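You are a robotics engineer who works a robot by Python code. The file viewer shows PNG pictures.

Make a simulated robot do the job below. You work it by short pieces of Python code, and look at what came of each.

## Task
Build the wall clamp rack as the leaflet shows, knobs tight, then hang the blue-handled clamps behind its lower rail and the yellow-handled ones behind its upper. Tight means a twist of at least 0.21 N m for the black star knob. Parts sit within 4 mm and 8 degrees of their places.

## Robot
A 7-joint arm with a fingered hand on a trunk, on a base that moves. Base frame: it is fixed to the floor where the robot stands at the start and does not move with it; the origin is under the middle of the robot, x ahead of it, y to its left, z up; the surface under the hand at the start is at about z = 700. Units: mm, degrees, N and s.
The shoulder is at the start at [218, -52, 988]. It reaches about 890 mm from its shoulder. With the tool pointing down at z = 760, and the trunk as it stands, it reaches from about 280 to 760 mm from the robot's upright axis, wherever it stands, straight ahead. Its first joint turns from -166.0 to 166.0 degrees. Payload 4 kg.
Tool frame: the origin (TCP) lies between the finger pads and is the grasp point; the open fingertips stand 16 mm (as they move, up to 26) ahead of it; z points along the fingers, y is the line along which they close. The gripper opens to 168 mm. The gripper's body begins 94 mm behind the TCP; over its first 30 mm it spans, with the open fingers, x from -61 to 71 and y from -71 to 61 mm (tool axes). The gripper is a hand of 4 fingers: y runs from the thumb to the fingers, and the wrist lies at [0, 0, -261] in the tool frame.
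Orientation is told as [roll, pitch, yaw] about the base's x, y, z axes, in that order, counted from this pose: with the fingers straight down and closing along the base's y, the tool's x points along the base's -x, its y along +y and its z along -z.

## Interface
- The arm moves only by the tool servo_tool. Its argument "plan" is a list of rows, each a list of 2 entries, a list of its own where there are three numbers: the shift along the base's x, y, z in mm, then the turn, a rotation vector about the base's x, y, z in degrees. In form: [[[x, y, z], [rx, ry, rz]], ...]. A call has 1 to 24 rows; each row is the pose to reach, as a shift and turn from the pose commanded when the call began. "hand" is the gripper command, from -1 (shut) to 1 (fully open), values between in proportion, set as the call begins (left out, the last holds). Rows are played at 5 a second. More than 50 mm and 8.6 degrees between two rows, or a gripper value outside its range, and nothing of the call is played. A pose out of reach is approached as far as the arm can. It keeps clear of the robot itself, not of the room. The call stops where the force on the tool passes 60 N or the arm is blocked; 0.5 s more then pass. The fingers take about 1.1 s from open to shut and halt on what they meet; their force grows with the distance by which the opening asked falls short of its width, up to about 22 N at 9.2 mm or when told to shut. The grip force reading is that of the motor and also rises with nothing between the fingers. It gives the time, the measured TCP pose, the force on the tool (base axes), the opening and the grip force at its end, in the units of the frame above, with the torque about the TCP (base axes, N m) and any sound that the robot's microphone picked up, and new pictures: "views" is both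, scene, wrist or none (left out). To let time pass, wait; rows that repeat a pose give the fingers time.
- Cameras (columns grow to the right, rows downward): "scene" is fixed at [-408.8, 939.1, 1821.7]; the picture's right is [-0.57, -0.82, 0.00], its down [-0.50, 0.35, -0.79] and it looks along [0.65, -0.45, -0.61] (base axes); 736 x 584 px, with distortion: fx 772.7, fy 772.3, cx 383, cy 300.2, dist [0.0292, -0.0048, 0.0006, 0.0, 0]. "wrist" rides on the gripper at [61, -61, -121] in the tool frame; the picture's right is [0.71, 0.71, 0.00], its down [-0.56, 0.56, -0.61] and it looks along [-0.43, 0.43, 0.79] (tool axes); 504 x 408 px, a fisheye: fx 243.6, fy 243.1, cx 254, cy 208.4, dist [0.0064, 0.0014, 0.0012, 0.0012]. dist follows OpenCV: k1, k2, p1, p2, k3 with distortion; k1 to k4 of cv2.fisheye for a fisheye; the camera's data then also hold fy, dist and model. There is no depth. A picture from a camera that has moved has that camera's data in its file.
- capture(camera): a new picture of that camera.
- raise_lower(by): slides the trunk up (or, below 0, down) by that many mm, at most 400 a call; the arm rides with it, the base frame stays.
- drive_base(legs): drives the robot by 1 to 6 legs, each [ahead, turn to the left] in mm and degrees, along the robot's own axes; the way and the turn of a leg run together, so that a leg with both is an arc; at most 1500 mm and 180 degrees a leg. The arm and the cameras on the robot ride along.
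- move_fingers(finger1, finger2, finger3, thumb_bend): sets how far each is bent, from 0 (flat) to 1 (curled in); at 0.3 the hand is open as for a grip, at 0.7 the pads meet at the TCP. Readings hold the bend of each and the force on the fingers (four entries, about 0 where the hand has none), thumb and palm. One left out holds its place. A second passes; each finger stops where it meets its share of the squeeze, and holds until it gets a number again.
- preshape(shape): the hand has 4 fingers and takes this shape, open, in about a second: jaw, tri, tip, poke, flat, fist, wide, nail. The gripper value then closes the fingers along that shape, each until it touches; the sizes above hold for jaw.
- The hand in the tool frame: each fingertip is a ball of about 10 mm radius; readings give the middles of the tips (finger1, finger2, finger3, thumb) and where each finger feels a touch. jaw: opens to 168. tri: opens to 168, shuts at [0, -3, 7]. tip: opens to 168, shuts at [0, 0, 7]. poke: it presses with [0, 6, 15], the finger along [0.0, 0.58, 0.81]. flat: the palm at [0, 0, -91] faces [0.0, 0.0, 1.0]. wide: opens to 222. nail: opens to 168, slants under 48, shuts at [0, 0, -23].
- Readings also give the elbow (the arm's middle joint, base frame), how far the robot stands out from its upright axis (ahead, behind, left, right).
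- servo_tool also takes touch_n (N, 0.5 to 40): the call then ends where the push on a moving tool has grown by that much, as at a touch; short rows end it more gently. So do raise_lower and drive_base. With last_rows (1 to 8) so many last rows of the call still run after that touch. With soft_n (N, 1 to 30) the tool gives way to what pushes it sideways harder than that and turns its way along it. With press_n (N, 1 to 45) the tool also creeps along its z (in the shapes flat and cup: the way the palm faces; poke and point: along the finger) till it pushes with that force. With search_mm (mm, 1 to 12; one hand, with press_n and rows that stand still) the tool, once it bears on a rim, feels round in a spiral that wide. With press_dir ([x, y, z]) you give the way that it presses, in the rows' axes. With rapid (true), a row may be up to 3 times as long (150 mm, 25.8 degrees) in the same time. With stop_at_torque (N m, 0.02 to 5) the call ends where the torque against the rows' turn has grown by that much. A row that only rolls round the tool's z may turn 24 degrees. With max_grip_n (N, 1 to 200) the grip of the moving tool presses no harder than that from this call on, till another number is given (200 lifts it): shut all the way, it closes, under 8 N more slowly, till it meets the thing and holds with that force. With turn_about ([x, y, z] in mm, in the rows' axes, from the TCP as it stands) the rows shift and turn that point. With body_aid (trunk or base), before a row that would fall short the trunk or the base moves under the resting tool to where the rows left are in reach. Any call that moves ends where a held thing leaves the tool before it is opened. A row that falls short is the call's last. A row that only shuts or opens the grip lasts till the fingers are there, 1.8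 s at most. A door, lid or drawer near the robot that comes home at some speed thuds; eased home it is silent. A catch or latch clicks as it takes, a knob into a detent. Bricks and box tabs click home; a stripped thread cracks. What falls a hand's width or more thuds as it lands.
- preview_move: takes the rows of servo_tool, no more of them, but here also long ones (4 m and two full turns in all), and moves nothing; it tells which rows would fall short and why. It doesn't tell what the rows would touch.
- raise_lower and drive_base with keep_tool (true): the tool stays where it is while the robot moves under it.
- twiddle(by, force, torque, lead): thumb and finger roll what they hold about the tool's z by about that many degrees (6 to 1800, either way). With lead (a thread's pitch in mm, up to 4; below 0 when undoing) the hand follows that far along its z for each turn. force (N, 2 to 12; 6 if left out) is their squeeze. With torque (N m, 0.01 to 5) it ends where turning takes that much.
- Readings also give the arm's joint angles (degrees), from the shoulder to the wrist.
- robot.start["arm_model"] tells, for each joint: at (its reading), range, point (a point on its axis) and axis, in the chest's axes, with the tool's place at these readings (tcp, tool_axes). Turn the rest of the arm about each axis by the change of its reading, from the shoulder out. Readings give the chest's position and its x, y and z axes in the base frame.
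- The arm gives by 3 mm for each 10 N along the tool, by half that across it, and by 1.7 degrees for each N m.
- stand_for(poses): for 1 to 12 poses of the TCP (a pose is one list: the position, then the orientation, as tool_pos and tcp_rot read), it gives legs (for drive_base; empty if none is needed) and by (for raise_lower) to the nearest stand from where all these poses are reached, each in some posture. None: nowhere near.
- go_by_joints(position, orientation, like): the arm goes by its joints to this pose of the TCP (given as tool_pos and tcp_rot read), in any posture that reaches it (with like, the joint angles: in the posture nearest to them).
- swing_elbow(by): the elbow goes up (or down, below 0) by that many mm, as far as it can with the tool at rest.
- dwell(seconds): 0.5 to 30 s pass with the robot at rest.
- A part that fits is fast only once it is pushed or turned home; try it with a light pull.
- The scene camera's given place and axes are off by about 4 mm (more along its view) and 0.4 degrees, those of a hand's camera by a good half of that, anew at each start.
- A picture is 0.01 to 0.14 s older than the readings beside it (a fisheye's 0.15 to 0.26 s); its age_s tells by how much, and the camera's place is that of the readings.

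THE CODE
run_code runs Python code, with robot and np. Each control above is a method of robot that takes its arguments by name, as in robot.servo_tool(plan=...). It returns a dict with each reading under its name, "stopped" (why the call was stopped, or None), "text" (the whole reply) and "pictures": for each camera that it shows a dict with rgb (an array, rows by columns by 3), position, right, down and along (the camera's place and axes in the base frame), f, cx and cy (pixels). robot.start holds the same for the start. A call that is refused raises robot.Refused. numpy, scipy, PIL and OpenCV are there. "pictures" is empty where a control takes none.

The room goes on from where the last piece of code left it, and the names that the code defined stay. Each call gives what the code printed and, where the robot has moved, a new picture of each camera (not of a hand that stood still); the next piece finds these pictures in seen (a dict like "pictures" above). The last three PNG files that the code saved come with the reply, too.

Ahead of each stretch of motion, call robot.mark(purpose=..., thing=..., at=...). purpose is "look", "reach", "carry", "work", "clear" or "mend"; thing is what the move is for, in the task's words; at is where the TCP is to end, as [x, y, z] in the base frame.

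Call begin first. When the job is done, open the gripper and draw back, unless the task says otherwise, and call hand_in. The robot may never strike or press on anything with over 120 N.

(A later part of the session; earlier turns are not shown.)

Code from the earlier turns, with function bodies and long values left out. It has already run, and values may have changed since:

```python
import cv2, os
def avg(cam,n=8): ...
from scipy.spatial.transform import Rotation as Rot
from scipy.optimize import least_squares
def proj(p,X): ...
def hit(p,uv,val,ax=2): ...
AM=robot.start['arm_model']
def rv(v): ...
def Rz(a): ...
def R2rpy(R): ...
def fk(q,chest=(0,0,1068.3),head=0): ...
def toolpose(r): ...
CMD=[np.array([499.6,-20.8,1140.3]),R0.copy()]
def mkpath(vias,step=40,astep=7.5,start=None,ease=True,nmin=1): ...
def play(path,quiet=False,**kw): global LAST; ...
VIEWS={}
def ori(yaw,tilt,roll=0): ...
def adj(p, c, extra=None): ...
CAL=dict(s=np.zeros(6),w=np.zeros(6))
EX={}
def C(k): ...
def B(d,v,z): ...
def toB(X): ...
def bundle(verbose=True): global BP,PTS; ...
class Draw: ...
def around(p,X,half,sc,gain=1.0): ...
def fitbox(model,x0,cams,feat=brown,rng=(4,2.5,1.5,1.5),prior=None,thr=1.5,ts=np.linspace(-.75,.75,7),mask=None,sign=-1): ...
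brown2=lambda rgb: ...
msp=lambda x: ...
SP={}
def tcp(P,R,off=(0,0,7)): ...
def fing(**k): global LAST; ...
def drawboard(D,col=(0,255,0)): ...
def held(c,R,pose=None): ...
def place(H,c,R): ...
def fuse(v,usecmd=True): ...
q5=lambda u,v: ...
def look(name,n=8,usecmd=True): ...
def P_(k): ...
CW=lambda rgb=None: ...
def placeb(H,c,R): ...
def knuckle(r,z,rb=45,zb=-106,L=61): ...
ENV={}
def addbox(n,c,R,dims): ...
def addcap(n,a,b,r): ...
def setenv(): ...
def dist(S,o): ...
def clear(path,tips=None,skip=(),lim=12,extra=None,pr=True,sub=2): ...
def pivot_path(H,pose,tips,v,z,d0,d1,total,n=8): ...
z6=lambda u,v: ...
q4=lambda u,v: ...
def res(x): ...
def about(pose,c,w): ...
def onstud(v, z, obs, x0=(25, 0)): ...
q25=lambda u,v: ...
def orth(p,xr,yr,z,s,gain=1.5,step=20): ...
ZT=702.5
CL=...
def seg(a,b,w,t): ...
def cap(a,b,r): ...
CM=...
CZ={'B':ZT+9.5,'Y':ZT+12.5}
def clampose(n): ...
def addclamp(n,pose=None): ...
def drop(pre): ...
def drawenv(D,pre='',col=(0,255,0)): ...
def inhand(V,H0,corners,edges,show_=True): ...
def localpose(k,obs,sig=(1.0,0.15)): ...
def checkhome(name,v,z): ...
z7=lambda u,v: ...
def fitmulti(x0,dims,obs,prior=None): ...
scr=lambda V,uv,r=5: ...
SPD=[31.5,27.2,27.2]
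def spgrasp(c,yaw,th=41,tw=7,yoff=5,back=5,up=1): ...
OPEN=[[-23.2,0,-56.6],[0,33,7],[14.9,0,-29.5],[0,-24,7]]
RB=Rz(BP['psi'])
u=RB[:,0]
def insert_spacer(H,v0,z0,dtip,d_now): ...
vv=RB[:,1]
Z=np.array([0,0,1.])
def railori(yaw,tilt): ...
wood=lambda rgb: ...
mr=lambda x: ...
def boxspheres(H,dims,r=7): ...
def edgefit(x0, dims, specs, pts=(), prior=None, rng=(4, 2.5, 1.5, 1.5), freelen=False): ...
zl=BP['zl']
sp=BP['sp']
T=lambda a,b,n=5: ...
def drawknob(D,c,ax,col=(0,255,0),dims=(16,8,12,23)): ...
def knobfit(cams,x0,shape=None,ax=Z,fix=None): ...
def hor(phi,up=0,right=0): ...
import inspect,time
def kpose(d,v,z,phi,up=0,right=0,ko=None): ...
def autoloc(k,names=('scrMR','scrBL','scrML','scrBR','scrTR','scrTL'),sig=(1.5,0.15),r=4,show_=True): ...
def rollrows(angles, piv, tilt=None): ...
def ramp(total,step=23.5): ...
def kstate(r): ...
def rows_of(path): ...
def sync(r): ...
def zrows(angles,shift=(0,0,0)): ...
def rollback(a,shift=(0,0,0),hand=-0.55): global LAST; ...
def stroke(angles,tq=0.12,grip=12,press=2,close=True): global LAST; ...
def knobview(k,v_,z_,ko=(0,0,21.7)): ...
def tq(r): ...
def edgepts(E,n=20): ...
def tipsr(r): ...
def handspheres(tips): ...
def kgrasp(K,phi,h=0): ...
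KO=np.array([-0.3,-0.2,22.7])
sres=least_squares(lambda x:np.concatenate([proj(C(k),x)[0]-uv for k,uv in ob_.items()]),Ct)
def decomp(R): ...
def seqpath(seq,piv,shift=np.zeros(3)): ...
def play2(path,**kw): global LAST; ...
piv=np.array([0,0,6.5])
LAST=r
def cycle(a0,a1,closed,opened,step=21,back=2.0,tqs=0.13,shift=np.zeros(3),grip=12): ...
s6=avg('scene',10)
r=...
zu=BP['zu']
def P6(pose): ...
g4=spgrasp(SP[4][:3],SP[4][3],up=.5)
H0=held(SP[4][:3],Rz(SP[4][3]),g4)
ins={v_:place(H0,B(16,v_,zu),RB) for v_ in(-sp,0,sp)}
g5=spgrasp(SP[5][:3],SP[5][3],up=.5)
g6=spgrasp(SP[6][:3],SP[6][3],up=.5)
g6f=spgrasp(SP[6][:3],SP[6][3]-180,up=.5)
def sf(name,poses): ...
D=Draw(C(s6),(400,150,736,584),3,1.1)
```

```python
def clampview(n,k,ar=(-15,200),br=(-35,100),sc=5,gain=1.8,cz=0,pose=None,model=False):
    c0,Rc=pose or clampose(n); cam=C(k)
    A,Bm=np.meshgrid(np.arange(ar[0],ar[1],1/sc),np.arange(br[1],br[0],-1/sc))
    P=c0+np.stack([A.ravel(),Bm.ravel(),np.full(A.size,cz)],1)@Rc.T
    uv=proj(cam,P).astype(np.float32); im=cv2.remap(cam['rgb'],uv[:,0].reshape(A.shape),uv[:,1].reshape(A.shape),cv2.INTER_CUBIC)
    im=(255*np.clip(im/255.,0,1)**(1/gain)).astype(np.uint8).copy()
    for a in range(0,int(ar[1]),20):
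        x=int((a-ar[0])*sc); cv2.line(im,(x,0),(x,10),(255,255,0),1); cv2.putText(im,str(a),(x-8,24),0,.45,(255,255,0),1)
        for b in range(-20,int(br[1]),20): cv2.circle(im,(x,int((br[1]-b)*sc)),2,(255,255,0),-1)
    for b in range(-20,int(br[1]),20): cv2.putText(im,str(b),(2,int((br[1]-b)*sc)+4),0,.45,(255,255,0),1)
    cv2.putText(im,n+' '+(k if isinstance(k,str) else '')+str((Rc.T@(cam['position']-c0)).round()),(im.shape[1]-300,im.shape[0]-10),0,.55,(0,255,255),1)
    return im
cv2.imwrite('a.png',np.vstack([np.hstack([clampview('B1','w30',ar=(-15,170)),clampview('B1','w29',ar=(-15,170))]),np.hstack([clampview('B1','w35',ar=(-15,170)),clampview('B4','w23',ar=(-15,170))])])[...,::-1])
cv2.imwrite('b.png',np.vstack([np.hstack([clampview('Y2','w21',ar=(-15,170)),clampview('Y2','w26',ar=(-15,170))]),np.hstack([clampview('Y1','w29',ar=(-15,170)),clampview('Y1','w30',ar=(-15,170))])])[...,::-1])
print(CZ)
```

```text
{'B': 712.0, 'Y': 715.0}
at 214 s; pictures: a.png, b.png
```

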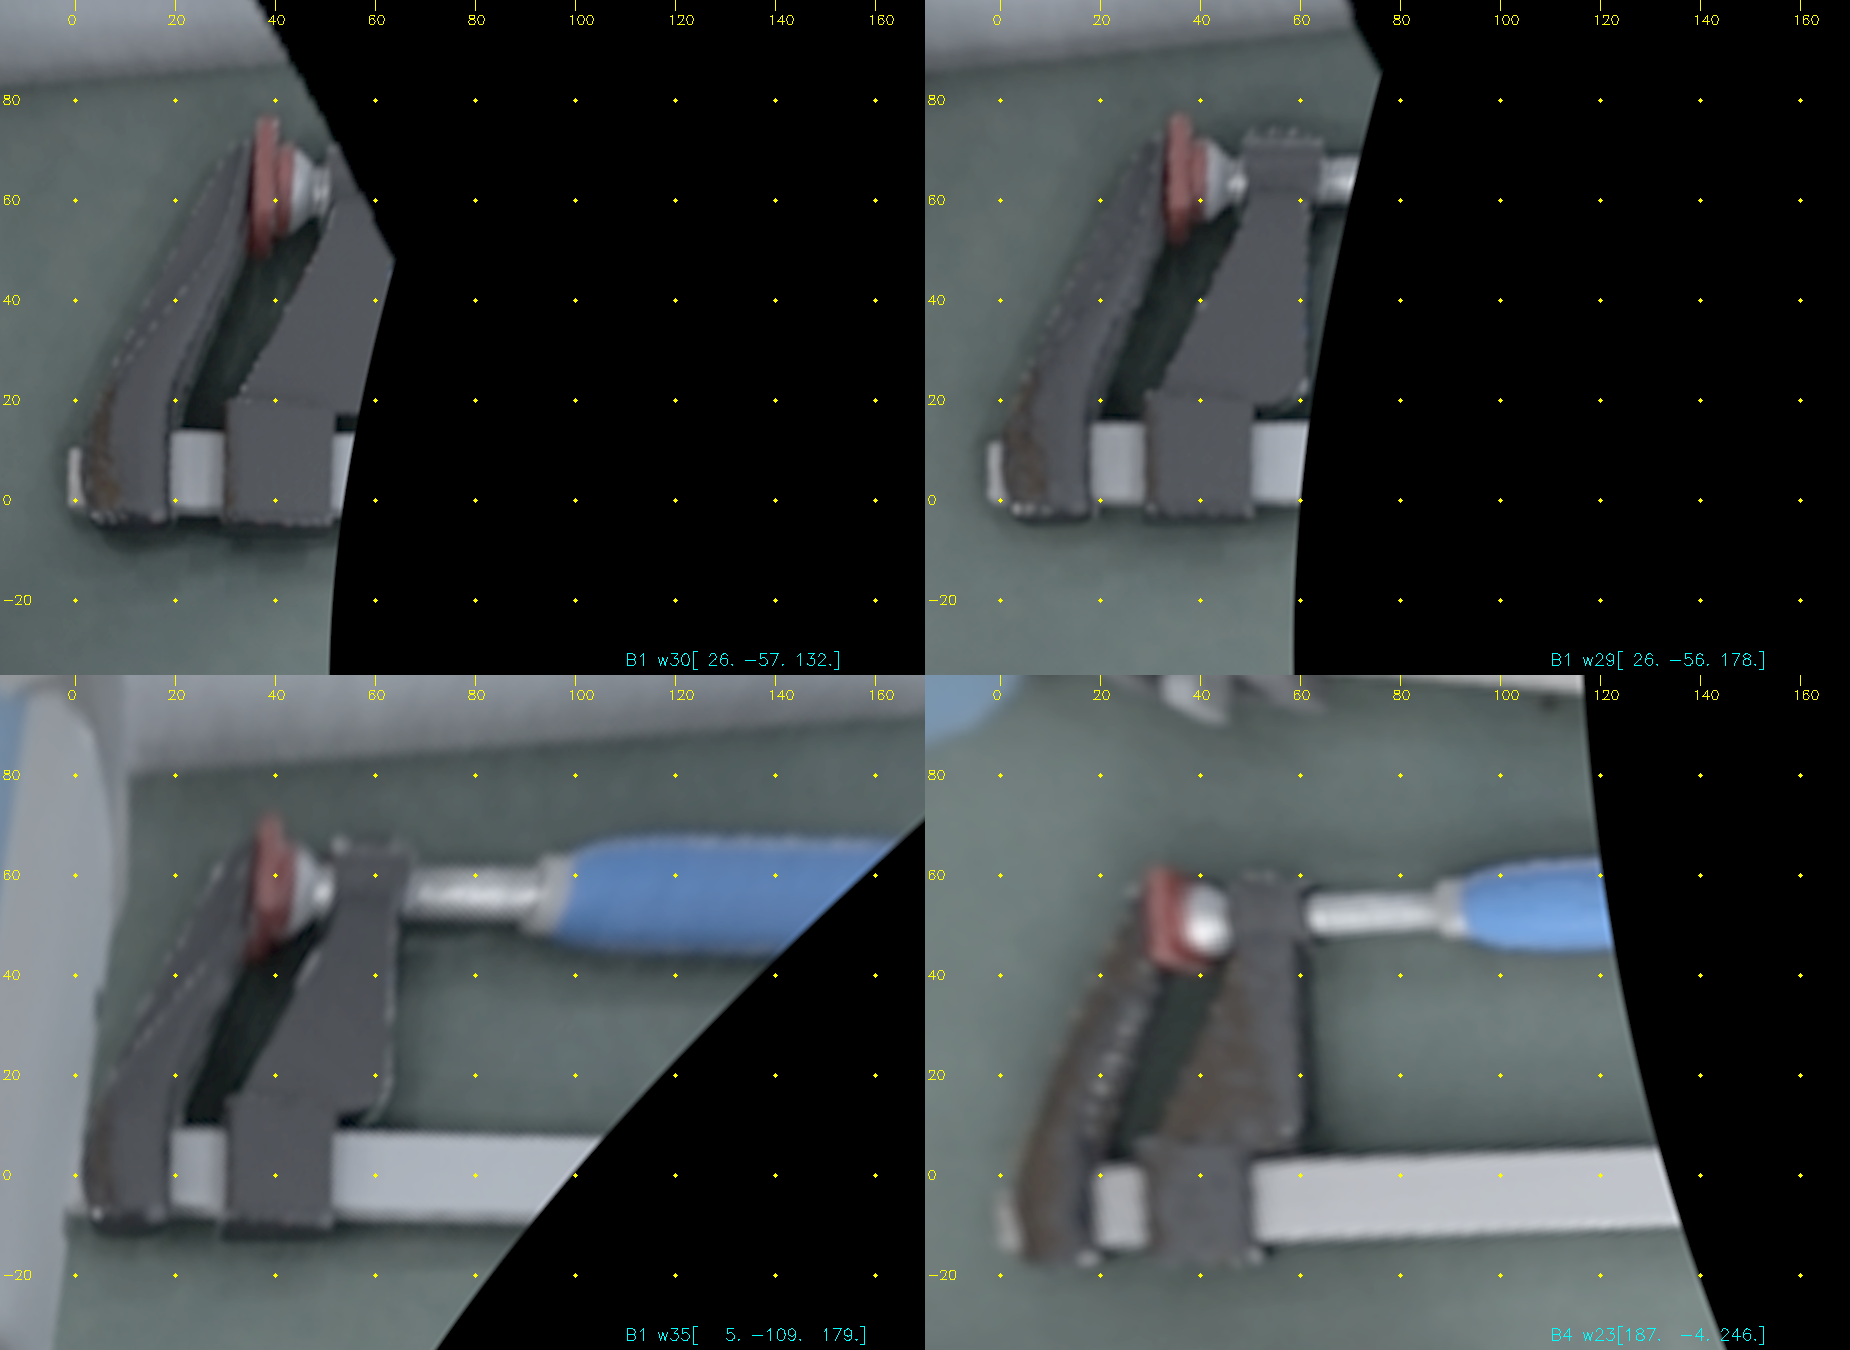

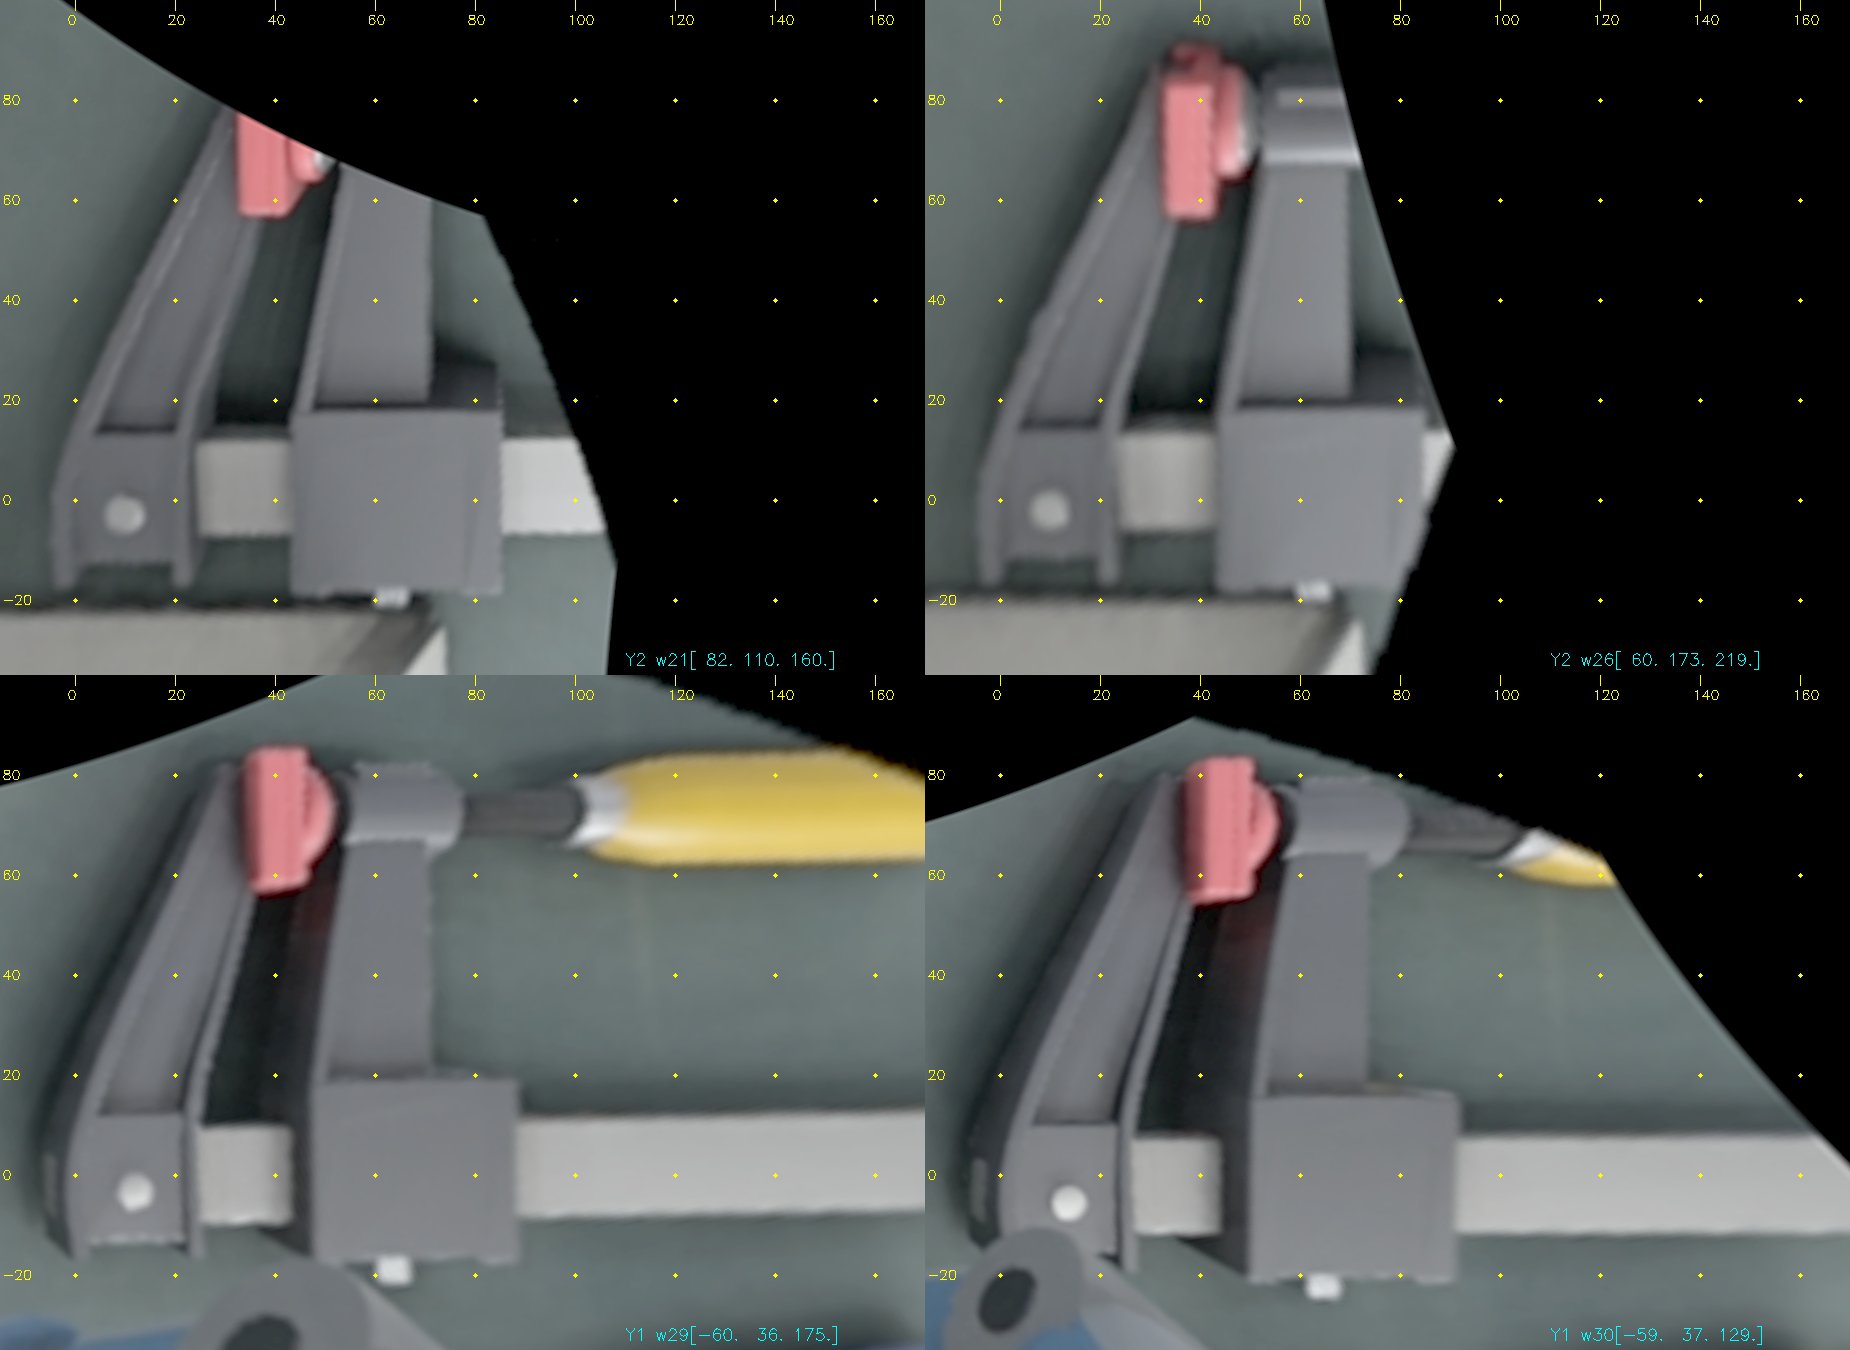

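```python
LIM=np.array(AM['range'],float); LIM[0]=[-108,108]
def fkb(q,base,zc=1068.):
    return fk(q,(base[0],base[1],zc),base[2])
def ik(pose,base,seeds=None,zr=(1020,1104),n=6,rs=np.random.RandomState(0)):
    best=None
    S=[np.array(s_,float) for s_ in (seeds or [])]+[LIM[:,0]+(LIM[:,1]-LIM[:,0])*(0.15+0.7*rs.rand(7)) for _ in range(n)]
    mid=LIM.mean(1); half=(LIM[:,1]-LIM[:,0])/2
    for s_ in S:
        def res(x):
            p,R,_,_=fkb(x[:7],base,x[7]); return np.r_[(p-pose[0]),np.degrees(Rot.from_matrix(R@pose[1].T).as_rotvec())*3,0.6*((x[:7]-mid)/half)**3]
        so=least_squares(res,np.r_[np.clip(s_,LIM[:,0]+1,LIM[:,1]-1),np.mean(zr)],bounds=(np.r_[LIM[:,0],zr[0]],np.r_[LIM[:,1],zr[1]]),max_nfev=40)
        e=np.linalg.norm(so.fun[:6]); m=np.min(np.minimum(so.x[:7]-LIM[:,0],LIM[:,1]-so.x[:7]))
        sc=(e if e>0.5 else 0,-m)
        if best is None or sc<best[0]: best=(sc,so.x)
    return best[0][0],-best[0][1],best[1]
# hung clamp frame: a down, b to the board, c to the right
RH=np.c_[-Z,u,np.cross(-Z,u)]; print(RH)
def pinchR(e,th):
    # tool y along e (clamp frame, in-plane), tool z from -c tilted by th toward the +b side
    e=np.array([e[0],e[1],0.]); e/=np.linalg.norm(e); n=np.array([-e[1],e[0],0.]); n*=np.sign(n[1])
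    z=-Z*np.cos(np.radians(th))+n*np.sin(np.radians(th)); return np.c_[np.cross(e,z),e,z]
def cpose(n,mid,Rl,off=(0,0,7)):
    c0,Rc=clampose(n) if isinstance(n,str) else n; return tcp(c0+Rc@np.array(mid,float),Rc@Rl,off)
T={}
T['g4']=g4;T['g5']=g5;T['g6']=g6
for k,v_ in zip('RML',(-sp,0,sp)): T['ins'+k]=ins[v_]
T['knobUR']=tcp(B(52,-sp,zu),hor(90),KO); T['knobUL']=tcp(B(52,sp,zu),hor(90),KO); T['knobULo']=tcp(B(80,sp,zu),hor(90),KO)
T['K4']=kgrasp(np.array([460,-368,ZT]),45); T['RB']=tcp([655,-355,720],ori(96+45,0))
T['railU']=tcp(B(42,-47,zu+4),railori(BP['psi'],12.5))
for n in ['B1','B2','B3','B4','B5','B6']: T[n]=cpose(n,[80,0,2],pinchR([1,0],45 if n!='B3' else 0))
for n in ['Y1','Y2','Y3','Y4']: T[n]=cpose(n,[54,22,0],pinchR([86,-84],35 if n!='Y2' else 0))
for v_ in(68,-68):
    for h in(0,108): T['hB%d_%d'%(v_,h)]=cpose((B(75,v_,zl+14+62+h),RH),[80,0,2],pinchR([1,0],45))
    for h in(0,122): T['hY%d_%d'%(v_,h)]=cpose((B(90,v_,zu+14+71+h),RH),[54,22,0],pinchR([86,-84],35))
for k,p_ in T.items(): print(k,(p_[0]-261*p_[1][:,2]).round())
```

```text
[[-0.    0.99  0.11]
 [-0.    0.11 -0.99]
 [-1.    0.    0.  ]]
g4 [ 606. -147.  919.]
g5 [ 709. -153.  919.]
g6 [553. 580. 919.]
insR [ 640.   82. 1318.]
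insM [ 629.  176. 1318.]
insL [ 619.  270. 1318.]
knobUR [ 497.  104. 1116.]
knobUL [ 476.  292. 1116.]
knobULo [ 448.  289. 1116.]
K4 [ 460. -368.  986.]
RB [ 655. -355.  988.]
railU [ 726.  177. 1382.]
B1 [573. -18. 904.]
B2 [ 594. -229.  904.]
B3 [ 675. -229.  982.]
B4 [505. 373. 904.]
B5 [421. 641. 904.]
B6 [300. 598. 904.]
Y1 [695. 165. 935.]
Y2 [625. 314. 983.]
Y3 [ 636. -334.  935.]
Y4 [524. 444. 935.]
hB68_0 [571.  83. 817.]
hB68_108 [571.  83. 925.]
hY68_0 [ 660.   65. 1254.]
hY68_122 [ 660.   65. 1376.]
hB-68_0 [587. -52. 817.]
hB-68_108 [587. -52. 925.]
hY-68_0 [ 676.  -70. 1254.]
hY-68_122 [ 676.  -70. 1376.]
at 214 s; pictures: none, as the robot has not moved
```

```python
del T['railU']
for ro in(0,30,45,55):
    T['railU%d'%ro]=tcp(B(42,-30,zu+4),rv(u*ro)@railori(BP['psi'],12.5)); print(ro,(T['railU%d'%ro][0]-261*T['railU%d'%ro][1][:,2]).round())
def rollbest(pose,base,rolls=(0,)):
    return min([ik((pose[0],pose[1]@Rz(a)),base,n=3)[:2]+(a,) for a in rolls],key=lambda t:(t[0],-t[1]))
t0=time.time()
for base in((150,150,0),):
    for k,p_ in T.items():
        e,m,a=rollbest(p_,base,(0,) if k[0] in 'gi' else (0,180)); print(k,round(e,1),round(m),a,end=' | ')
    print(time.time()-t0)
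```

```text
0 [ 724.  194. 1382.]
30 [ 739.   64. 1347.]
45 [ 745.   11. 1305.]
55 [ 748.  -19. 1270.]
g4 0 41 0 | g5 0 55 0 | g6 0 49 0 | insR 0 45 0 | insM 0 51 0 | insL 0 40 0 | knobUR 0 11 0 | knobUL 0 11 0 | knobULo 0 6 0 | K4 0 50 180 | RB 0 56 180 | B1 0 30 0 | B2 0 45 0 | B3 0 56 180 | B4 0 33 180 | B5 0 47 180 | B6 0 37 180 | Y1 0 43 0 | Y2 0 38 0 | Y3 0 38 0 | Y4 0 44 0 | hB68_0 0 7 0 | hB68_108 0 10 0 | hY68_0 0 19 180 | hY68_122 0 11 180 | hB-68_0 0 1 180 | hB-68_108 0 3 180 | hY-68_0 0 3 180 | hY-68_122 19.5 0 180 | railU0 0 41 0 | railU30 0 4 0 | railU45 3.4 0 0 | railU55 8.4 0 180 | 11.948720693588257
at 214 s; pictures: none, as the robot has not moved
```

```python
keys=['g5','g6','insR','insL','knobUR','knobUL','RB','railU0','B3','B5','B6','Y4','hB68_0','hB-68_0','hB-68_108','hY68_122','hY-68_0','hY-68_122']
print(keys); t0=time.time(); SEED={}
for base in((100,60,0),(140,60,0),(100,110,0),(140,110,0),(80,130,20),(120,80,30)):
    out=[]
    for k in keys:
        p_=T[k]; res_=[]
        for a in ((0,) if k[0] in 'gi' else (0,180)):
            e,m,x=ik((p_[0],p_[1]@Rz(a)),base,seeds=SEED.get((k,a)),n=1 if (k,a) in SEED else 3); SEED[(k,a)]=[x[:7]]; res_.append((e,-m))
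        e,m=min(res_); out.append('%5s'%(('x%d'%e) if e>0 else round(-m)))
    print(base,' '.join(out),round(time.time()-t0))
```

```text
['g5', 'g6', 'insR', 'insL', 'knobUR', 'knobUL', 'RB', 'railU0', 'B3', 'B5', 'B6', 'Y4', 'hB68_0', 'hB-68_0', 'hB-68_108', 'hY68_122', 'hY-68_0', 'hY-68_122']
(100, 60, 0)    59    41    52    48    12    11    60    35    60    x7    37    42     7    11    11    20    11    x5 6
(140, 60, 0)    50    45    47    53    18    14    65    39    61    14    35    47    14     7     9    24    14     1 10
(100, 110, 0)    58    44    53    54    23    17    55    37    62    39    38    45    17     8     9    12     6   x16 14
(140, 110, 0)    52    48    45    46    19    12    60    40    61    47    38    42    13     4     6    17     8   x10 17
(80, 130, 20)    50    43    56    52    22    24    x3    34    56    42    36    43    11     3     4     1    x4   x28 21
(120, 80, 30)    58    43    53    48    24    23    50    38    61    40    39    44     8     0     0    12     5   x14 24
at 214 s; pictures: none, as the robot has not moved
```

```python
addcap('NLL',B(66,sp,zl),B(67,sp,zl),16.5)
Ct=sres.x+vv*.5; Cb=PTS['leafBR']+vv*3.5-u*3.5
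mid=(Ct+Cb)/2; a1=(Ct-Cb); a1-=vv*np.dot(a1,vv); L=np.linalg.norm(a1); a1/=L; nn=np.cross(a1,vv)
ENV['leaf']=('b',B(toB(mid)[0],155+209,mid[2])-nn*1.5,np.c_[a1,vv,nn],np.array([L/2,209,1.5]))
rel=seqpath([(81,5.5,11)],piv,-u*2.5)[0]
pA=[(rel[0]-rel[1][:,2]*20+Z*4-vv*2,hor(80,8,12)),tcp(B(128,62,856),hor(66,24,8)),tcp(B(165,-40,872),hor(34,41,-14)),(np.array([690,20,850.]),hor(8,48,-42))]
pathA=[rel]+mkpath(pA,step=42,astep=8.2,start=rel); print(len(pathA)); clear(pathA,tipsr(28),lim=12)
print(robot.preview_move(plan=rows_of(pathA))['text'][:300])
```

```text
13
clear {'studLL': (11.5, 'f3t', 0), 'leaf': (1.4, 'f1k', 0), 'RL': (3.5, 'f3t', 0), 'NLL': (-2.0, 'f3t', 0)}
every row is in reach
fingertips at the last pose, as now bent (base frame): [[682.0, 30.0, 831.0], [706.0, 33.0, 848.0], [704.0, 6.0, 859.0], [679.0, 2.0, 843.0]]
at 214 s; pictures: scene, wrist
```

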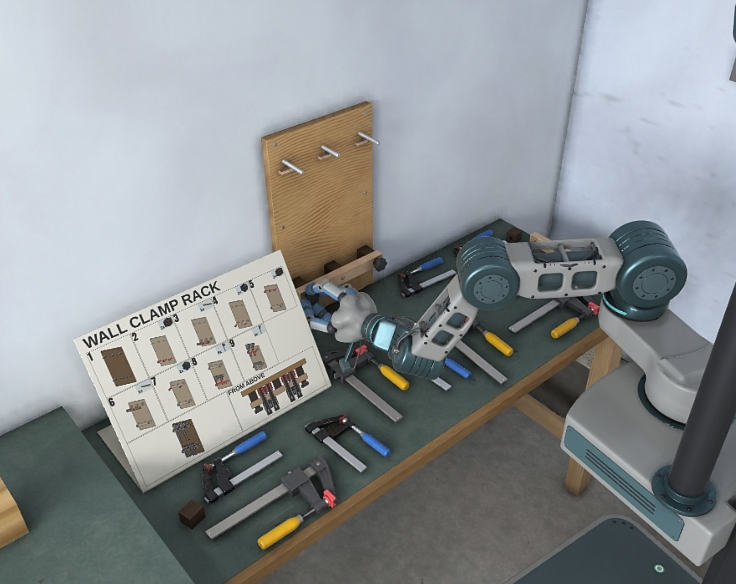

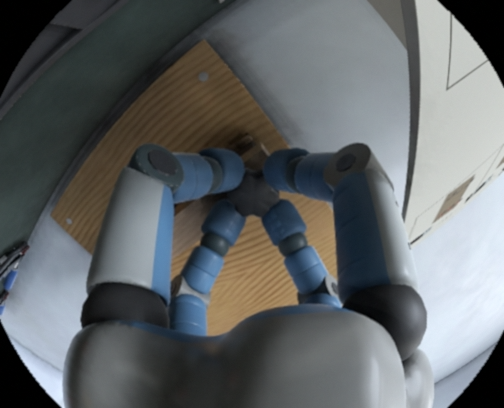

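```python
robot.mark(purpose='clear',thing='let go of the black star knob',at=list(map(float,pathA[-1][0])))
r=play(pathA,hand=-0.55)
robot.mark(purpose='reach',thing='spacer for the upper studs',at=list(map(float,g4[0])))
fing(finger1=1.0,finger2=0.59,thumb=0.61)
print(LAST['robot x, y, heading'],LAST['joint angles'])
```

```text
clock=216.8; stopped=None; tool_pos=[690.2, 20.2, 849.2]; tcp_rot=[7.7, -41.3, -47.0]; contact_force=[-0.3, 1.1, 0.4]; wrist_torque=[-0.04, -0.02, 0.0]; grip_width=38.3; gripper_force=0.1; bend=[0.61, 0.61, 0.61, 0.61]; finger forces=[0.0, 0.0, 0.1, 0.1, 0.0, 0.0]; fingertips=[[28.6, -0.4, 6.1], [0.1, 27.9, 6.3], [-28.0, -0.4, 7.4], [-0.5, -27.5, 7.6]]; joint angles=[17.4, -51.5, 38.8, 108.6, 39.9, 12.0, -27.3]
  err [ 0.2  0.2 -0.8] [ 0.43 -0.17 -0.44]
Traceback (most recent call last):
  File "code129", line 4, in <module>
    fing(finger1=1.0,finger2=0.59,thumb=0.61)
    ~~~~^^^^^^^^^^^^^^^^^^^^^^^^^^^^^^^^^^^^^
  File "code13", line 12, in fing
    LAST=robot.move_fingers(**k); show(LAST,('clock','stopped','contact_force','grip_width','bend','finger forces','fingertips')); return LAST
Refused: name at least one of finger1, finger2, finger3, thumb_bend, and nothing else
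at 217 s; pictures: scene, wrist
```

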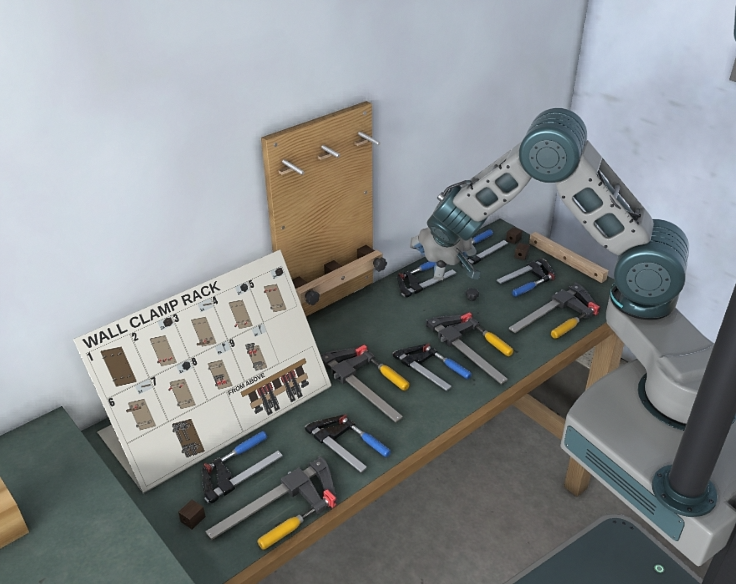

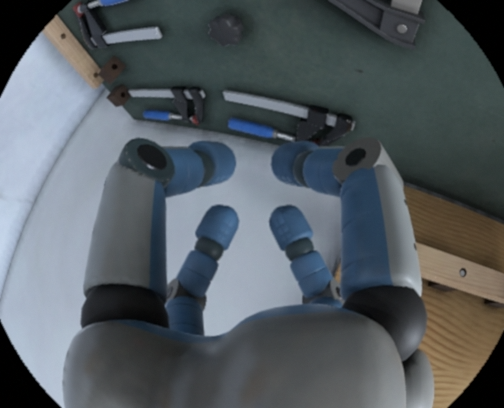

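```python
S217=avg('scene',10); look('w45',8)
fing(finger1=1.0,finger2=0.59,thumb_bend=0.61)
robot.mark(purpose='reach',thing='stand from which the spacers and upper studs are in reach',at=list(map(float,CMD[0])))
r=robot.drive_base(legs=[[0,35],[148,0],[0,-35]],keep_tool=True); LAST=r; print(r['text'])
```

```text
clock=218.1; stopped=None; contact_force=[0.1, -0.1, 0.3]; grip_width=15.8; bend=[0.73, 0.59, 0.61, 0.61]; finger forces=[0.0, 0.0, 0.0, 0.1, 0.0, 0.2]; fingertips=[[7.7, -0.3, -2.6], [-0.5, 32.4, 5.5], [-28.0, -0.4, 7.4], [-0.5, -27.5, 7.6]]
clock: 232.1
tool_pos: [689.6, 17.7, 849.4]
tcp_rot: [7.6, -41.5, -47.4]
contact_force: [-0.6, -0.5, -0.1]
wrist_torque: [-0.01, 0.0, 0.01]
grip_width: 54.6
gripper_force: 0.0
shape: fingers
bend: [1.0, 0.59, 0.61, 0.61]
finger forces: [0.0, 0.0, 0.0, 0.0, 0.0, 0.0]
fingertips: [[-23.3, 0.5, -52.5], [-0.5, 32.4, 5.5], [-28.0, -0.4, 7.4], [-0.5, -27.5, 7.6]]
joint angles: [22.7, -59.4, 22.8, 143.7, 39.8, -1.2, -13.3]
elbow: [443.1, 100.5, 1295.6]
trunk travel left (down, up): [-552.0, 38.0]
robot x, y, heading: [121.4, 81.5, -0.2]
stands out: [609.0, 260.0, 267.0, 267.0]
chest position: [120.6, 84.4, 1069.5]
chest axes: [[1.0, -0.0018, 0.0], [0.0018, 1.0, -0.0001], [0.0, 0.0001, 1.0]]
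at 232 s; pictures: scene, wrist
```

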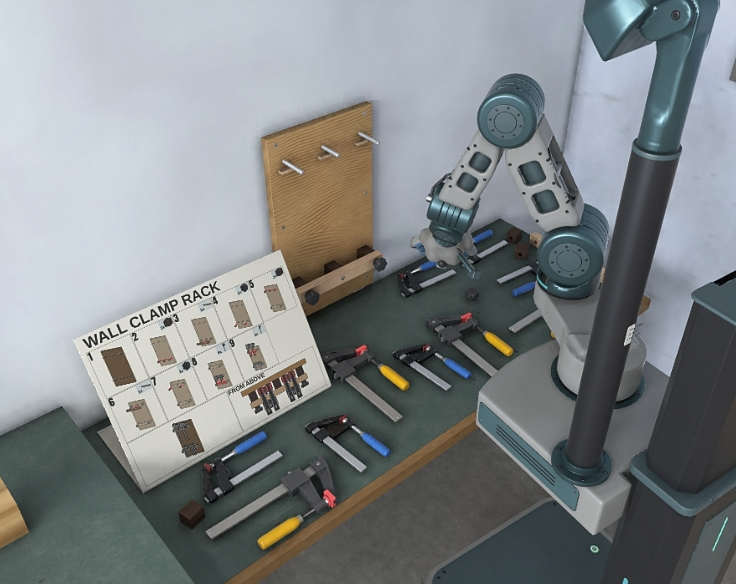

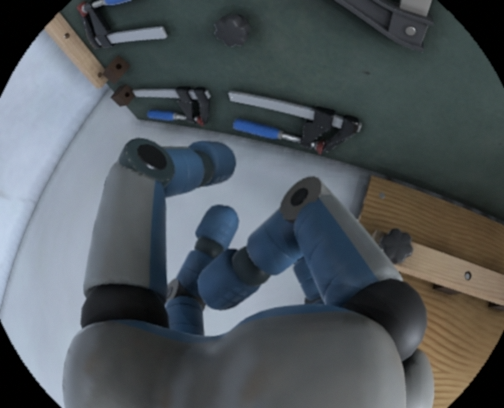

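```python
CMD[0],CMD[1]=toolpose(LAST)
look('w46',10,usecmd=False)
def matchpose(ka,kb,plane=ZT+8,sig=(5,.5)):
    # pose of view kb from features on the table seen in view ka
    A_,B_=C(ka),VIEWS[kb]; g=lambda p:cv2.cvtColor(p['rgb'],cv2.COLOR_RGB2GRAY)
    m=np.zeros((408,504),np.uint8); m[:135,40:440]=255
    pts=cv2.goodFeaturesToTrack(g(A_),80,0.03,6,mask=m); q,st,er=cv2.calcOpticalFlowPyrLK(g(A_),g(B_),pts,None,winSize=(15,15),maxLevel=2)
    ok=st.ravel()==1; P=np.array([hit(A_,tuple(x),plane) for x in pts[ok,0]]).reshape(-1,3); q=q[ok,0]
    so=least_squares(lambda x:np.r_[(proj(adj(B_,CAL['w'],x),P)-q).ravel()/.4,x[:3]/sig[0],x[3:]/sig[1]],np.zeros(6),loss='soft_l1'); EX[kb]=so.x; print(len(P),so.x,np.median(np.abs(so.fun))*.4)
matchpose('w45','w46'); print('real-read',P_('w46')[0]-toolpose(LAST)[0])
D=Draw(C('w46'),(0,0,504,408),2.4,1.2); drawboard(D); drawknob(D,np.array([664.9,-62.3,ZT]),Z,dims=(16,8.8,11,20.5))
for i in(4,5): D.box3(SP[i][:3],Rz(SP[i][3]),SPD)
D.save('a.png')
pre4=(g4[0]+Z*40,g4[1])
pathA=mkpath([((CMD[0]+pre4[0])/2+[0,0,15],Rot.from_matrix([CMD[1],pre4[1]]).mean().as_matrix()),pre4],step=42); print(len(pathA)); clear(pathA+[g4],OPEN,lim=10,skip=('S4',))
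print(robot.preview_move(plan=rows_of(pathA+[g4]))['text'][:300])
```

```text
67 [ 0.5  -2.4  -1.02 -0.39 -0.02  0.11] 0.11213122779861351
real-read [ 1.44 -2.89 -0.38]
9
clear {'table': (3.6, 'f4t', 9), 'B3bar': (1.8, 'f4d', 9), 'B3fj': (-3.9, 'f4d', 9), 'B3fj2': (8.8, 'f4d', 9), 'B3col': (3.9, 'f4d', 9)}
every row is in reach
fingertips at the last pose, as now bent (base frame): [[708.0, -264.0, 777.0], [751.0, -259.0, 722.0], [737.0, -296.0, 736.0], [703.0, -295.0, 715.0]]
at 232 s; pictures: scene, wrist, a.png
```

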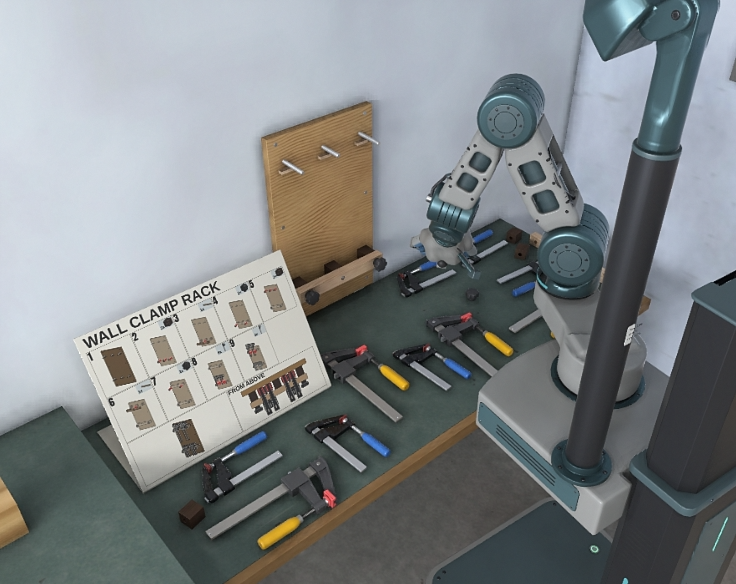

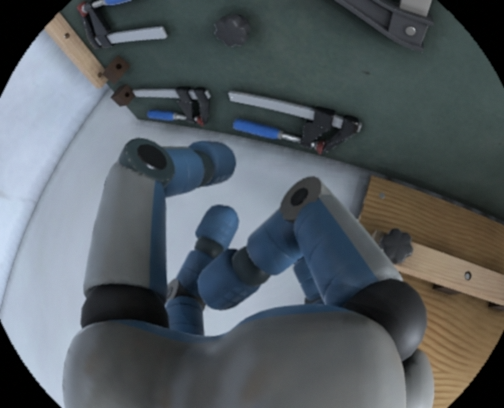

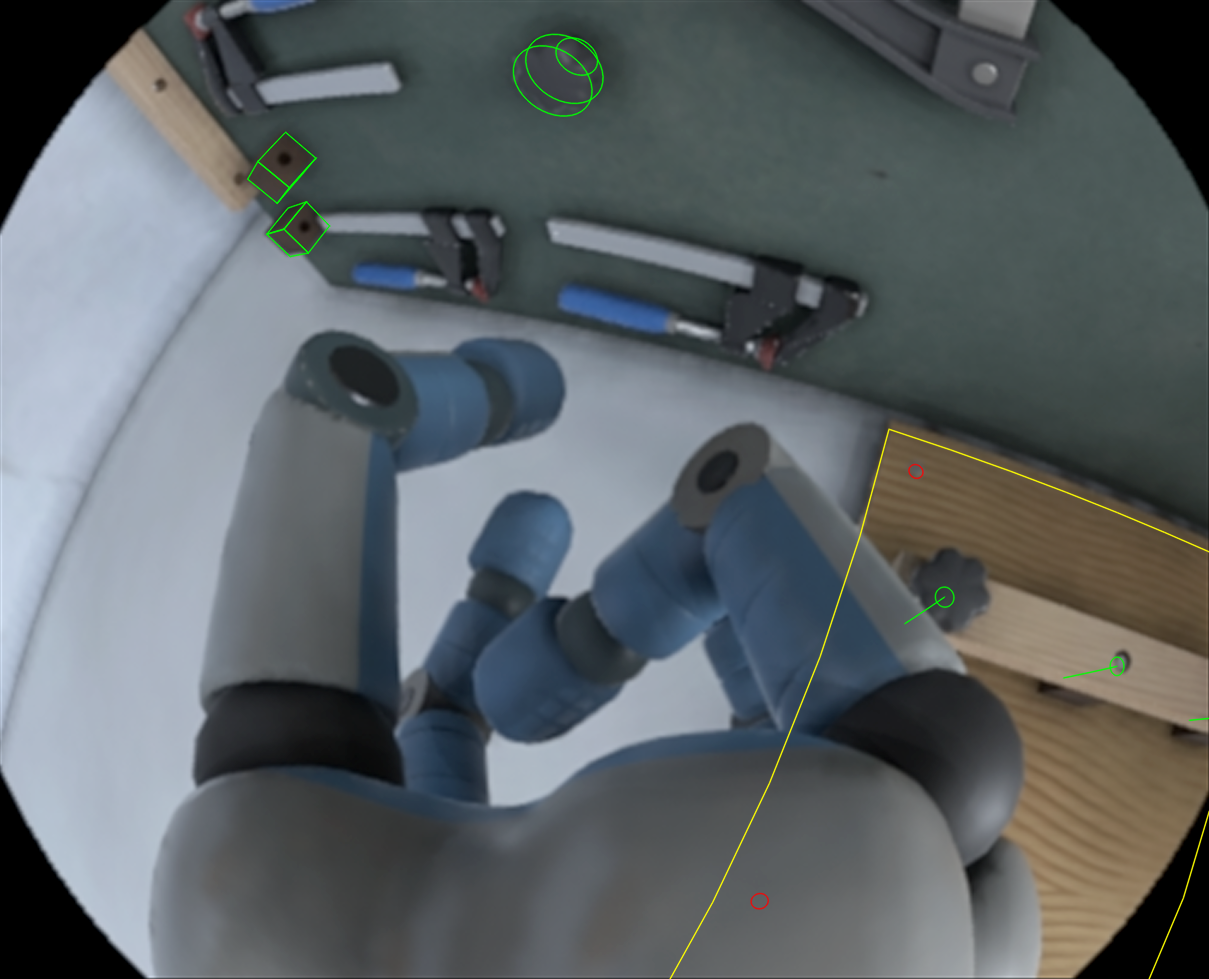

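```python
BIAS=np.array([1.5,-4.0,0]); 
robot.mark(purpose='reach',thing='spacer for the upper right stud',at=list(map(float,g4[0])))
fing(finger3=1.0,thumb_bend=0.62)
pre4=(g4[0]+Z*42-g4[1][:,2]*10-BIAS,g4[1])
pathA=mkpath([((CMD[0]+pre4[0])/2+[0,0,15],Rot.from_matrix([CMD[1],pre4[1]]).mean().as_matrix()),pre4],step=36)
r=play(pathA+[pathA[-1]]*2)
V=look('w47',10); EX['w47']=np.r_[BIAS,0,0,0]; c=C('w47')
D=Draw(c,(100,20,400,260),4,1.5)
for i in(4,5): D.box3(SP[i][:3],Rz(SP[i][3]),SPD)
D.save('a.png'); cv2.imwrite('b.png',np.vstack([clampview('B3','w47'),clampview('B3','w45')])[...,::-1])
```

```text
clock=233.4; stopped=None; contact_force=[-0.4, 0.0, -0.3]; grip_width=53.8; bend=[1.0, 0.59, 0.73, 0.62]; finger forces=[0.0, 0.1, 0.0, 0.0, 0.0, 0.0]; fingertips=[[-23.3, 0.5, -52.5], [-0.5, 32.4, 5.5], [-8.4, -0.6, -2.5], [0.2, -27.5, 7.8]]
clock=235.9; stopped=None; tool_pos=[717.0, -264.9, 773.8]; tcp_rot=[6.9, -41.1, -58.3]; contact_force=[0.3, -0.4, 0.4]; wrist_torque=[-0.02, 0.01, -0.02]; grip_width=55.9; gripper_force=0.2; bend=[1.0, 0.59, 0.87, 0.62]; finger forces=[0.0, 0.0, 0.0, 0.1, 0.1, 0.0]; fingertips=[[-22.8, 0.6, -55.3], [-0.5, 32.4, 5.5], [16.4, -0.2, -25.6], [-0.3, -26.5, 7.6]]; joint angles=[54.8, -45.6, 46.2, 115.7, 25.4, -15.0, -44.3]
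  err [0.6  0.81 1.25] [-0.12  0.01 -0.07]
at 236 s; pictures: scene, wrist, a.png, b.png
```

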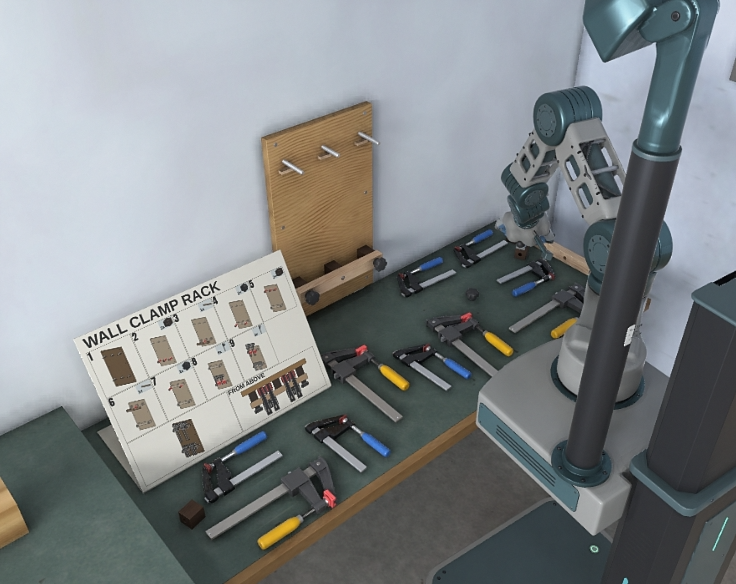

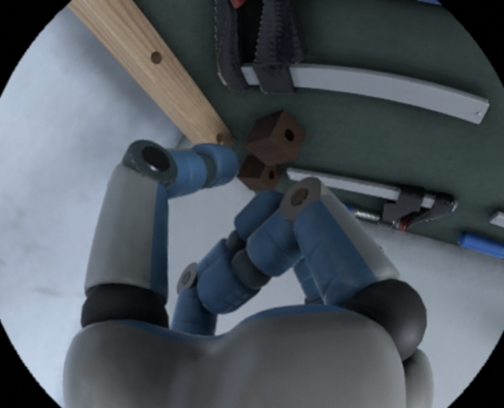

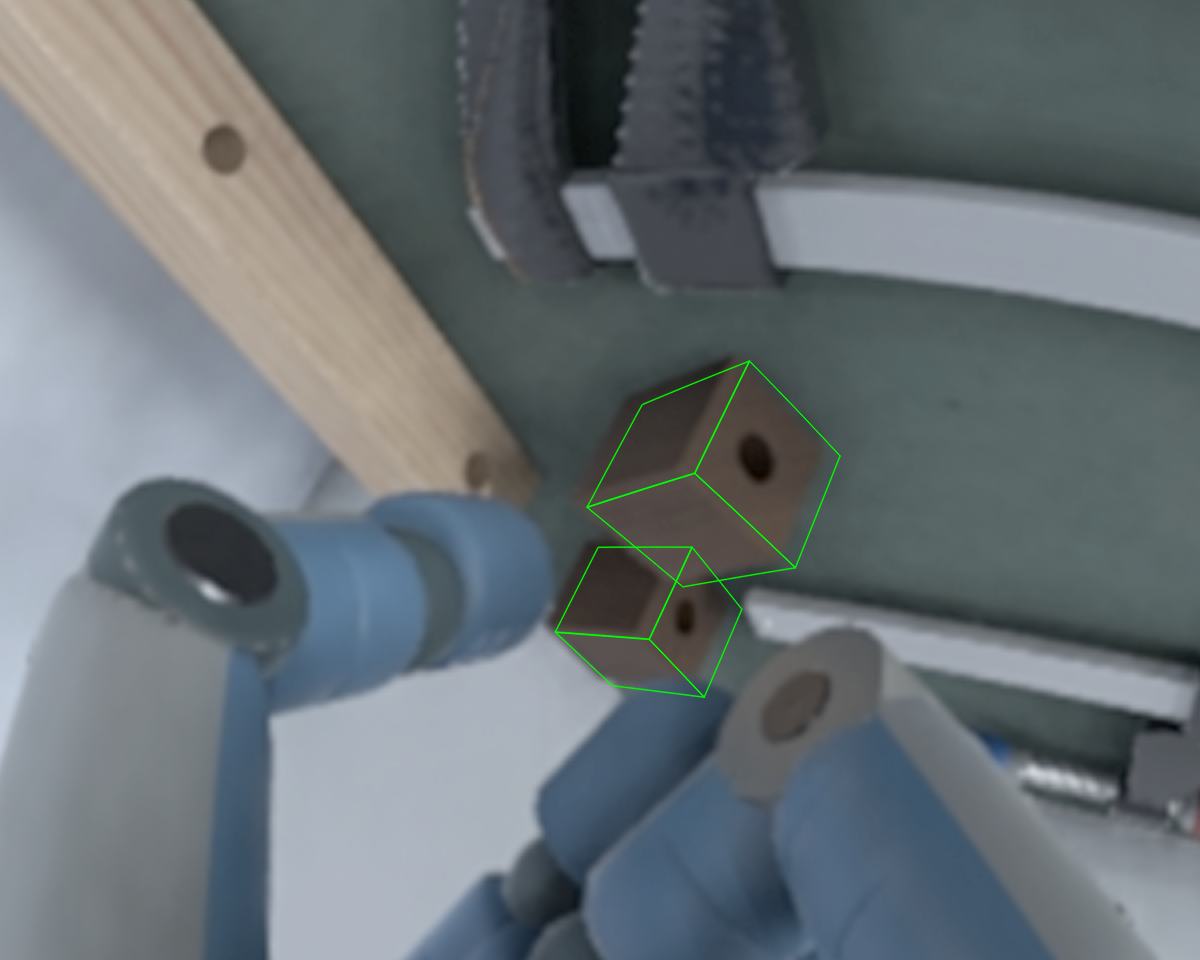

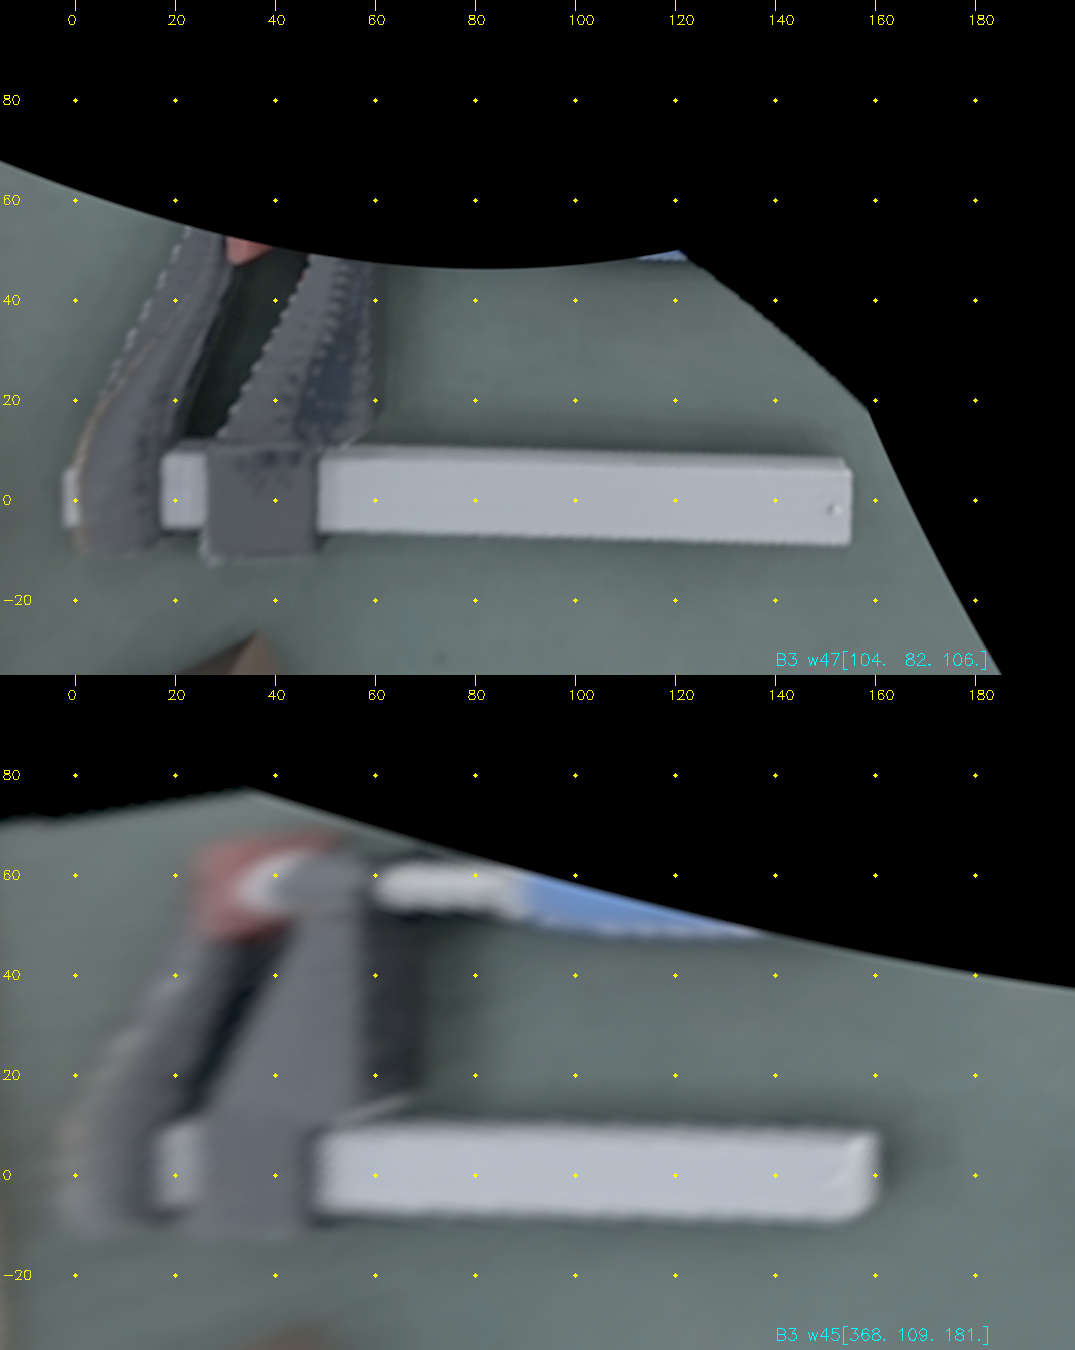

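```python
def fitsp(k,x0,zs=0.8):
    c=C(k); x,n,e=fitbox(lambda x:(np.array(x[:3]),Rz(x[3]),SPD),x0,[c],feat=brown2,prior=lambda x:[(x[2]-716.2)/zs])
    print('fit',x,n,e); D=around(c,x[:3],32,10,1.6); D.box3(x[:3],Rz(x[3]),SPD); D.save('a.png'); return x
x4=fitsp('w47',SP[4])
CL['B3']=[677.6,-311,91.5]; addclamp('B3')
for th,tw,back,up,yoff,rt in((41,7,5,.5,5,24),(41,7,5,.5,5,21.5),(38,7,4,1.5,5,21.5),(41,2,4,1.5,5,21.5),(36,3,3,2,5,21.5),(41,0,3,2,5,21.5)):
    g=spgrasp(x4[:3],x4[3],th,tw,yoff,back,up); tips=np.array(OPEN,float); tips[3,1]=-rt
    print((th,tw,back,up,yoff,rt),{k:v_[:2] for k,v_ in clear([g],tips,lim=6,skip=('S4',),pr=False).items()})
```

```text
Traceback (most recent call last):
  File "code133", line 4, in <module>
    x4=fitsp('w47',SP[4])
  File "code133", line 2, in fitsp
    c=C(k); x,n,e=fitbox(lambda x:(np.array(x[:3]),Rz(x[3]),SPD),x0,[c],feat=brown2,prior=lambda x:[(x[2]-716.2)/zs])
                  ~~~~~~^^^^^^^^^^^^^^^^^^^^^^^^^^^^^^^^^^^^^^^^^^^^^^^^^^^^^^^^^^^^^^^^^^^^^^^^^^^^^^^^^^^^^^^^^^^^^
  File "code12", line 26, in fitbox
    c,R,dims=model(x); E=boxedges(c,R,dims,p['position'],True); P,T=edgepts(c,R,dims,E,ts)
                                                                    ~~~~~~~^^^^^^^^^^^^^^^
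TypeError: edgepts() takes from 1 to 2 positional arguments but 5 were given
at 236 s; pictures: none, as the robot has not moved
```

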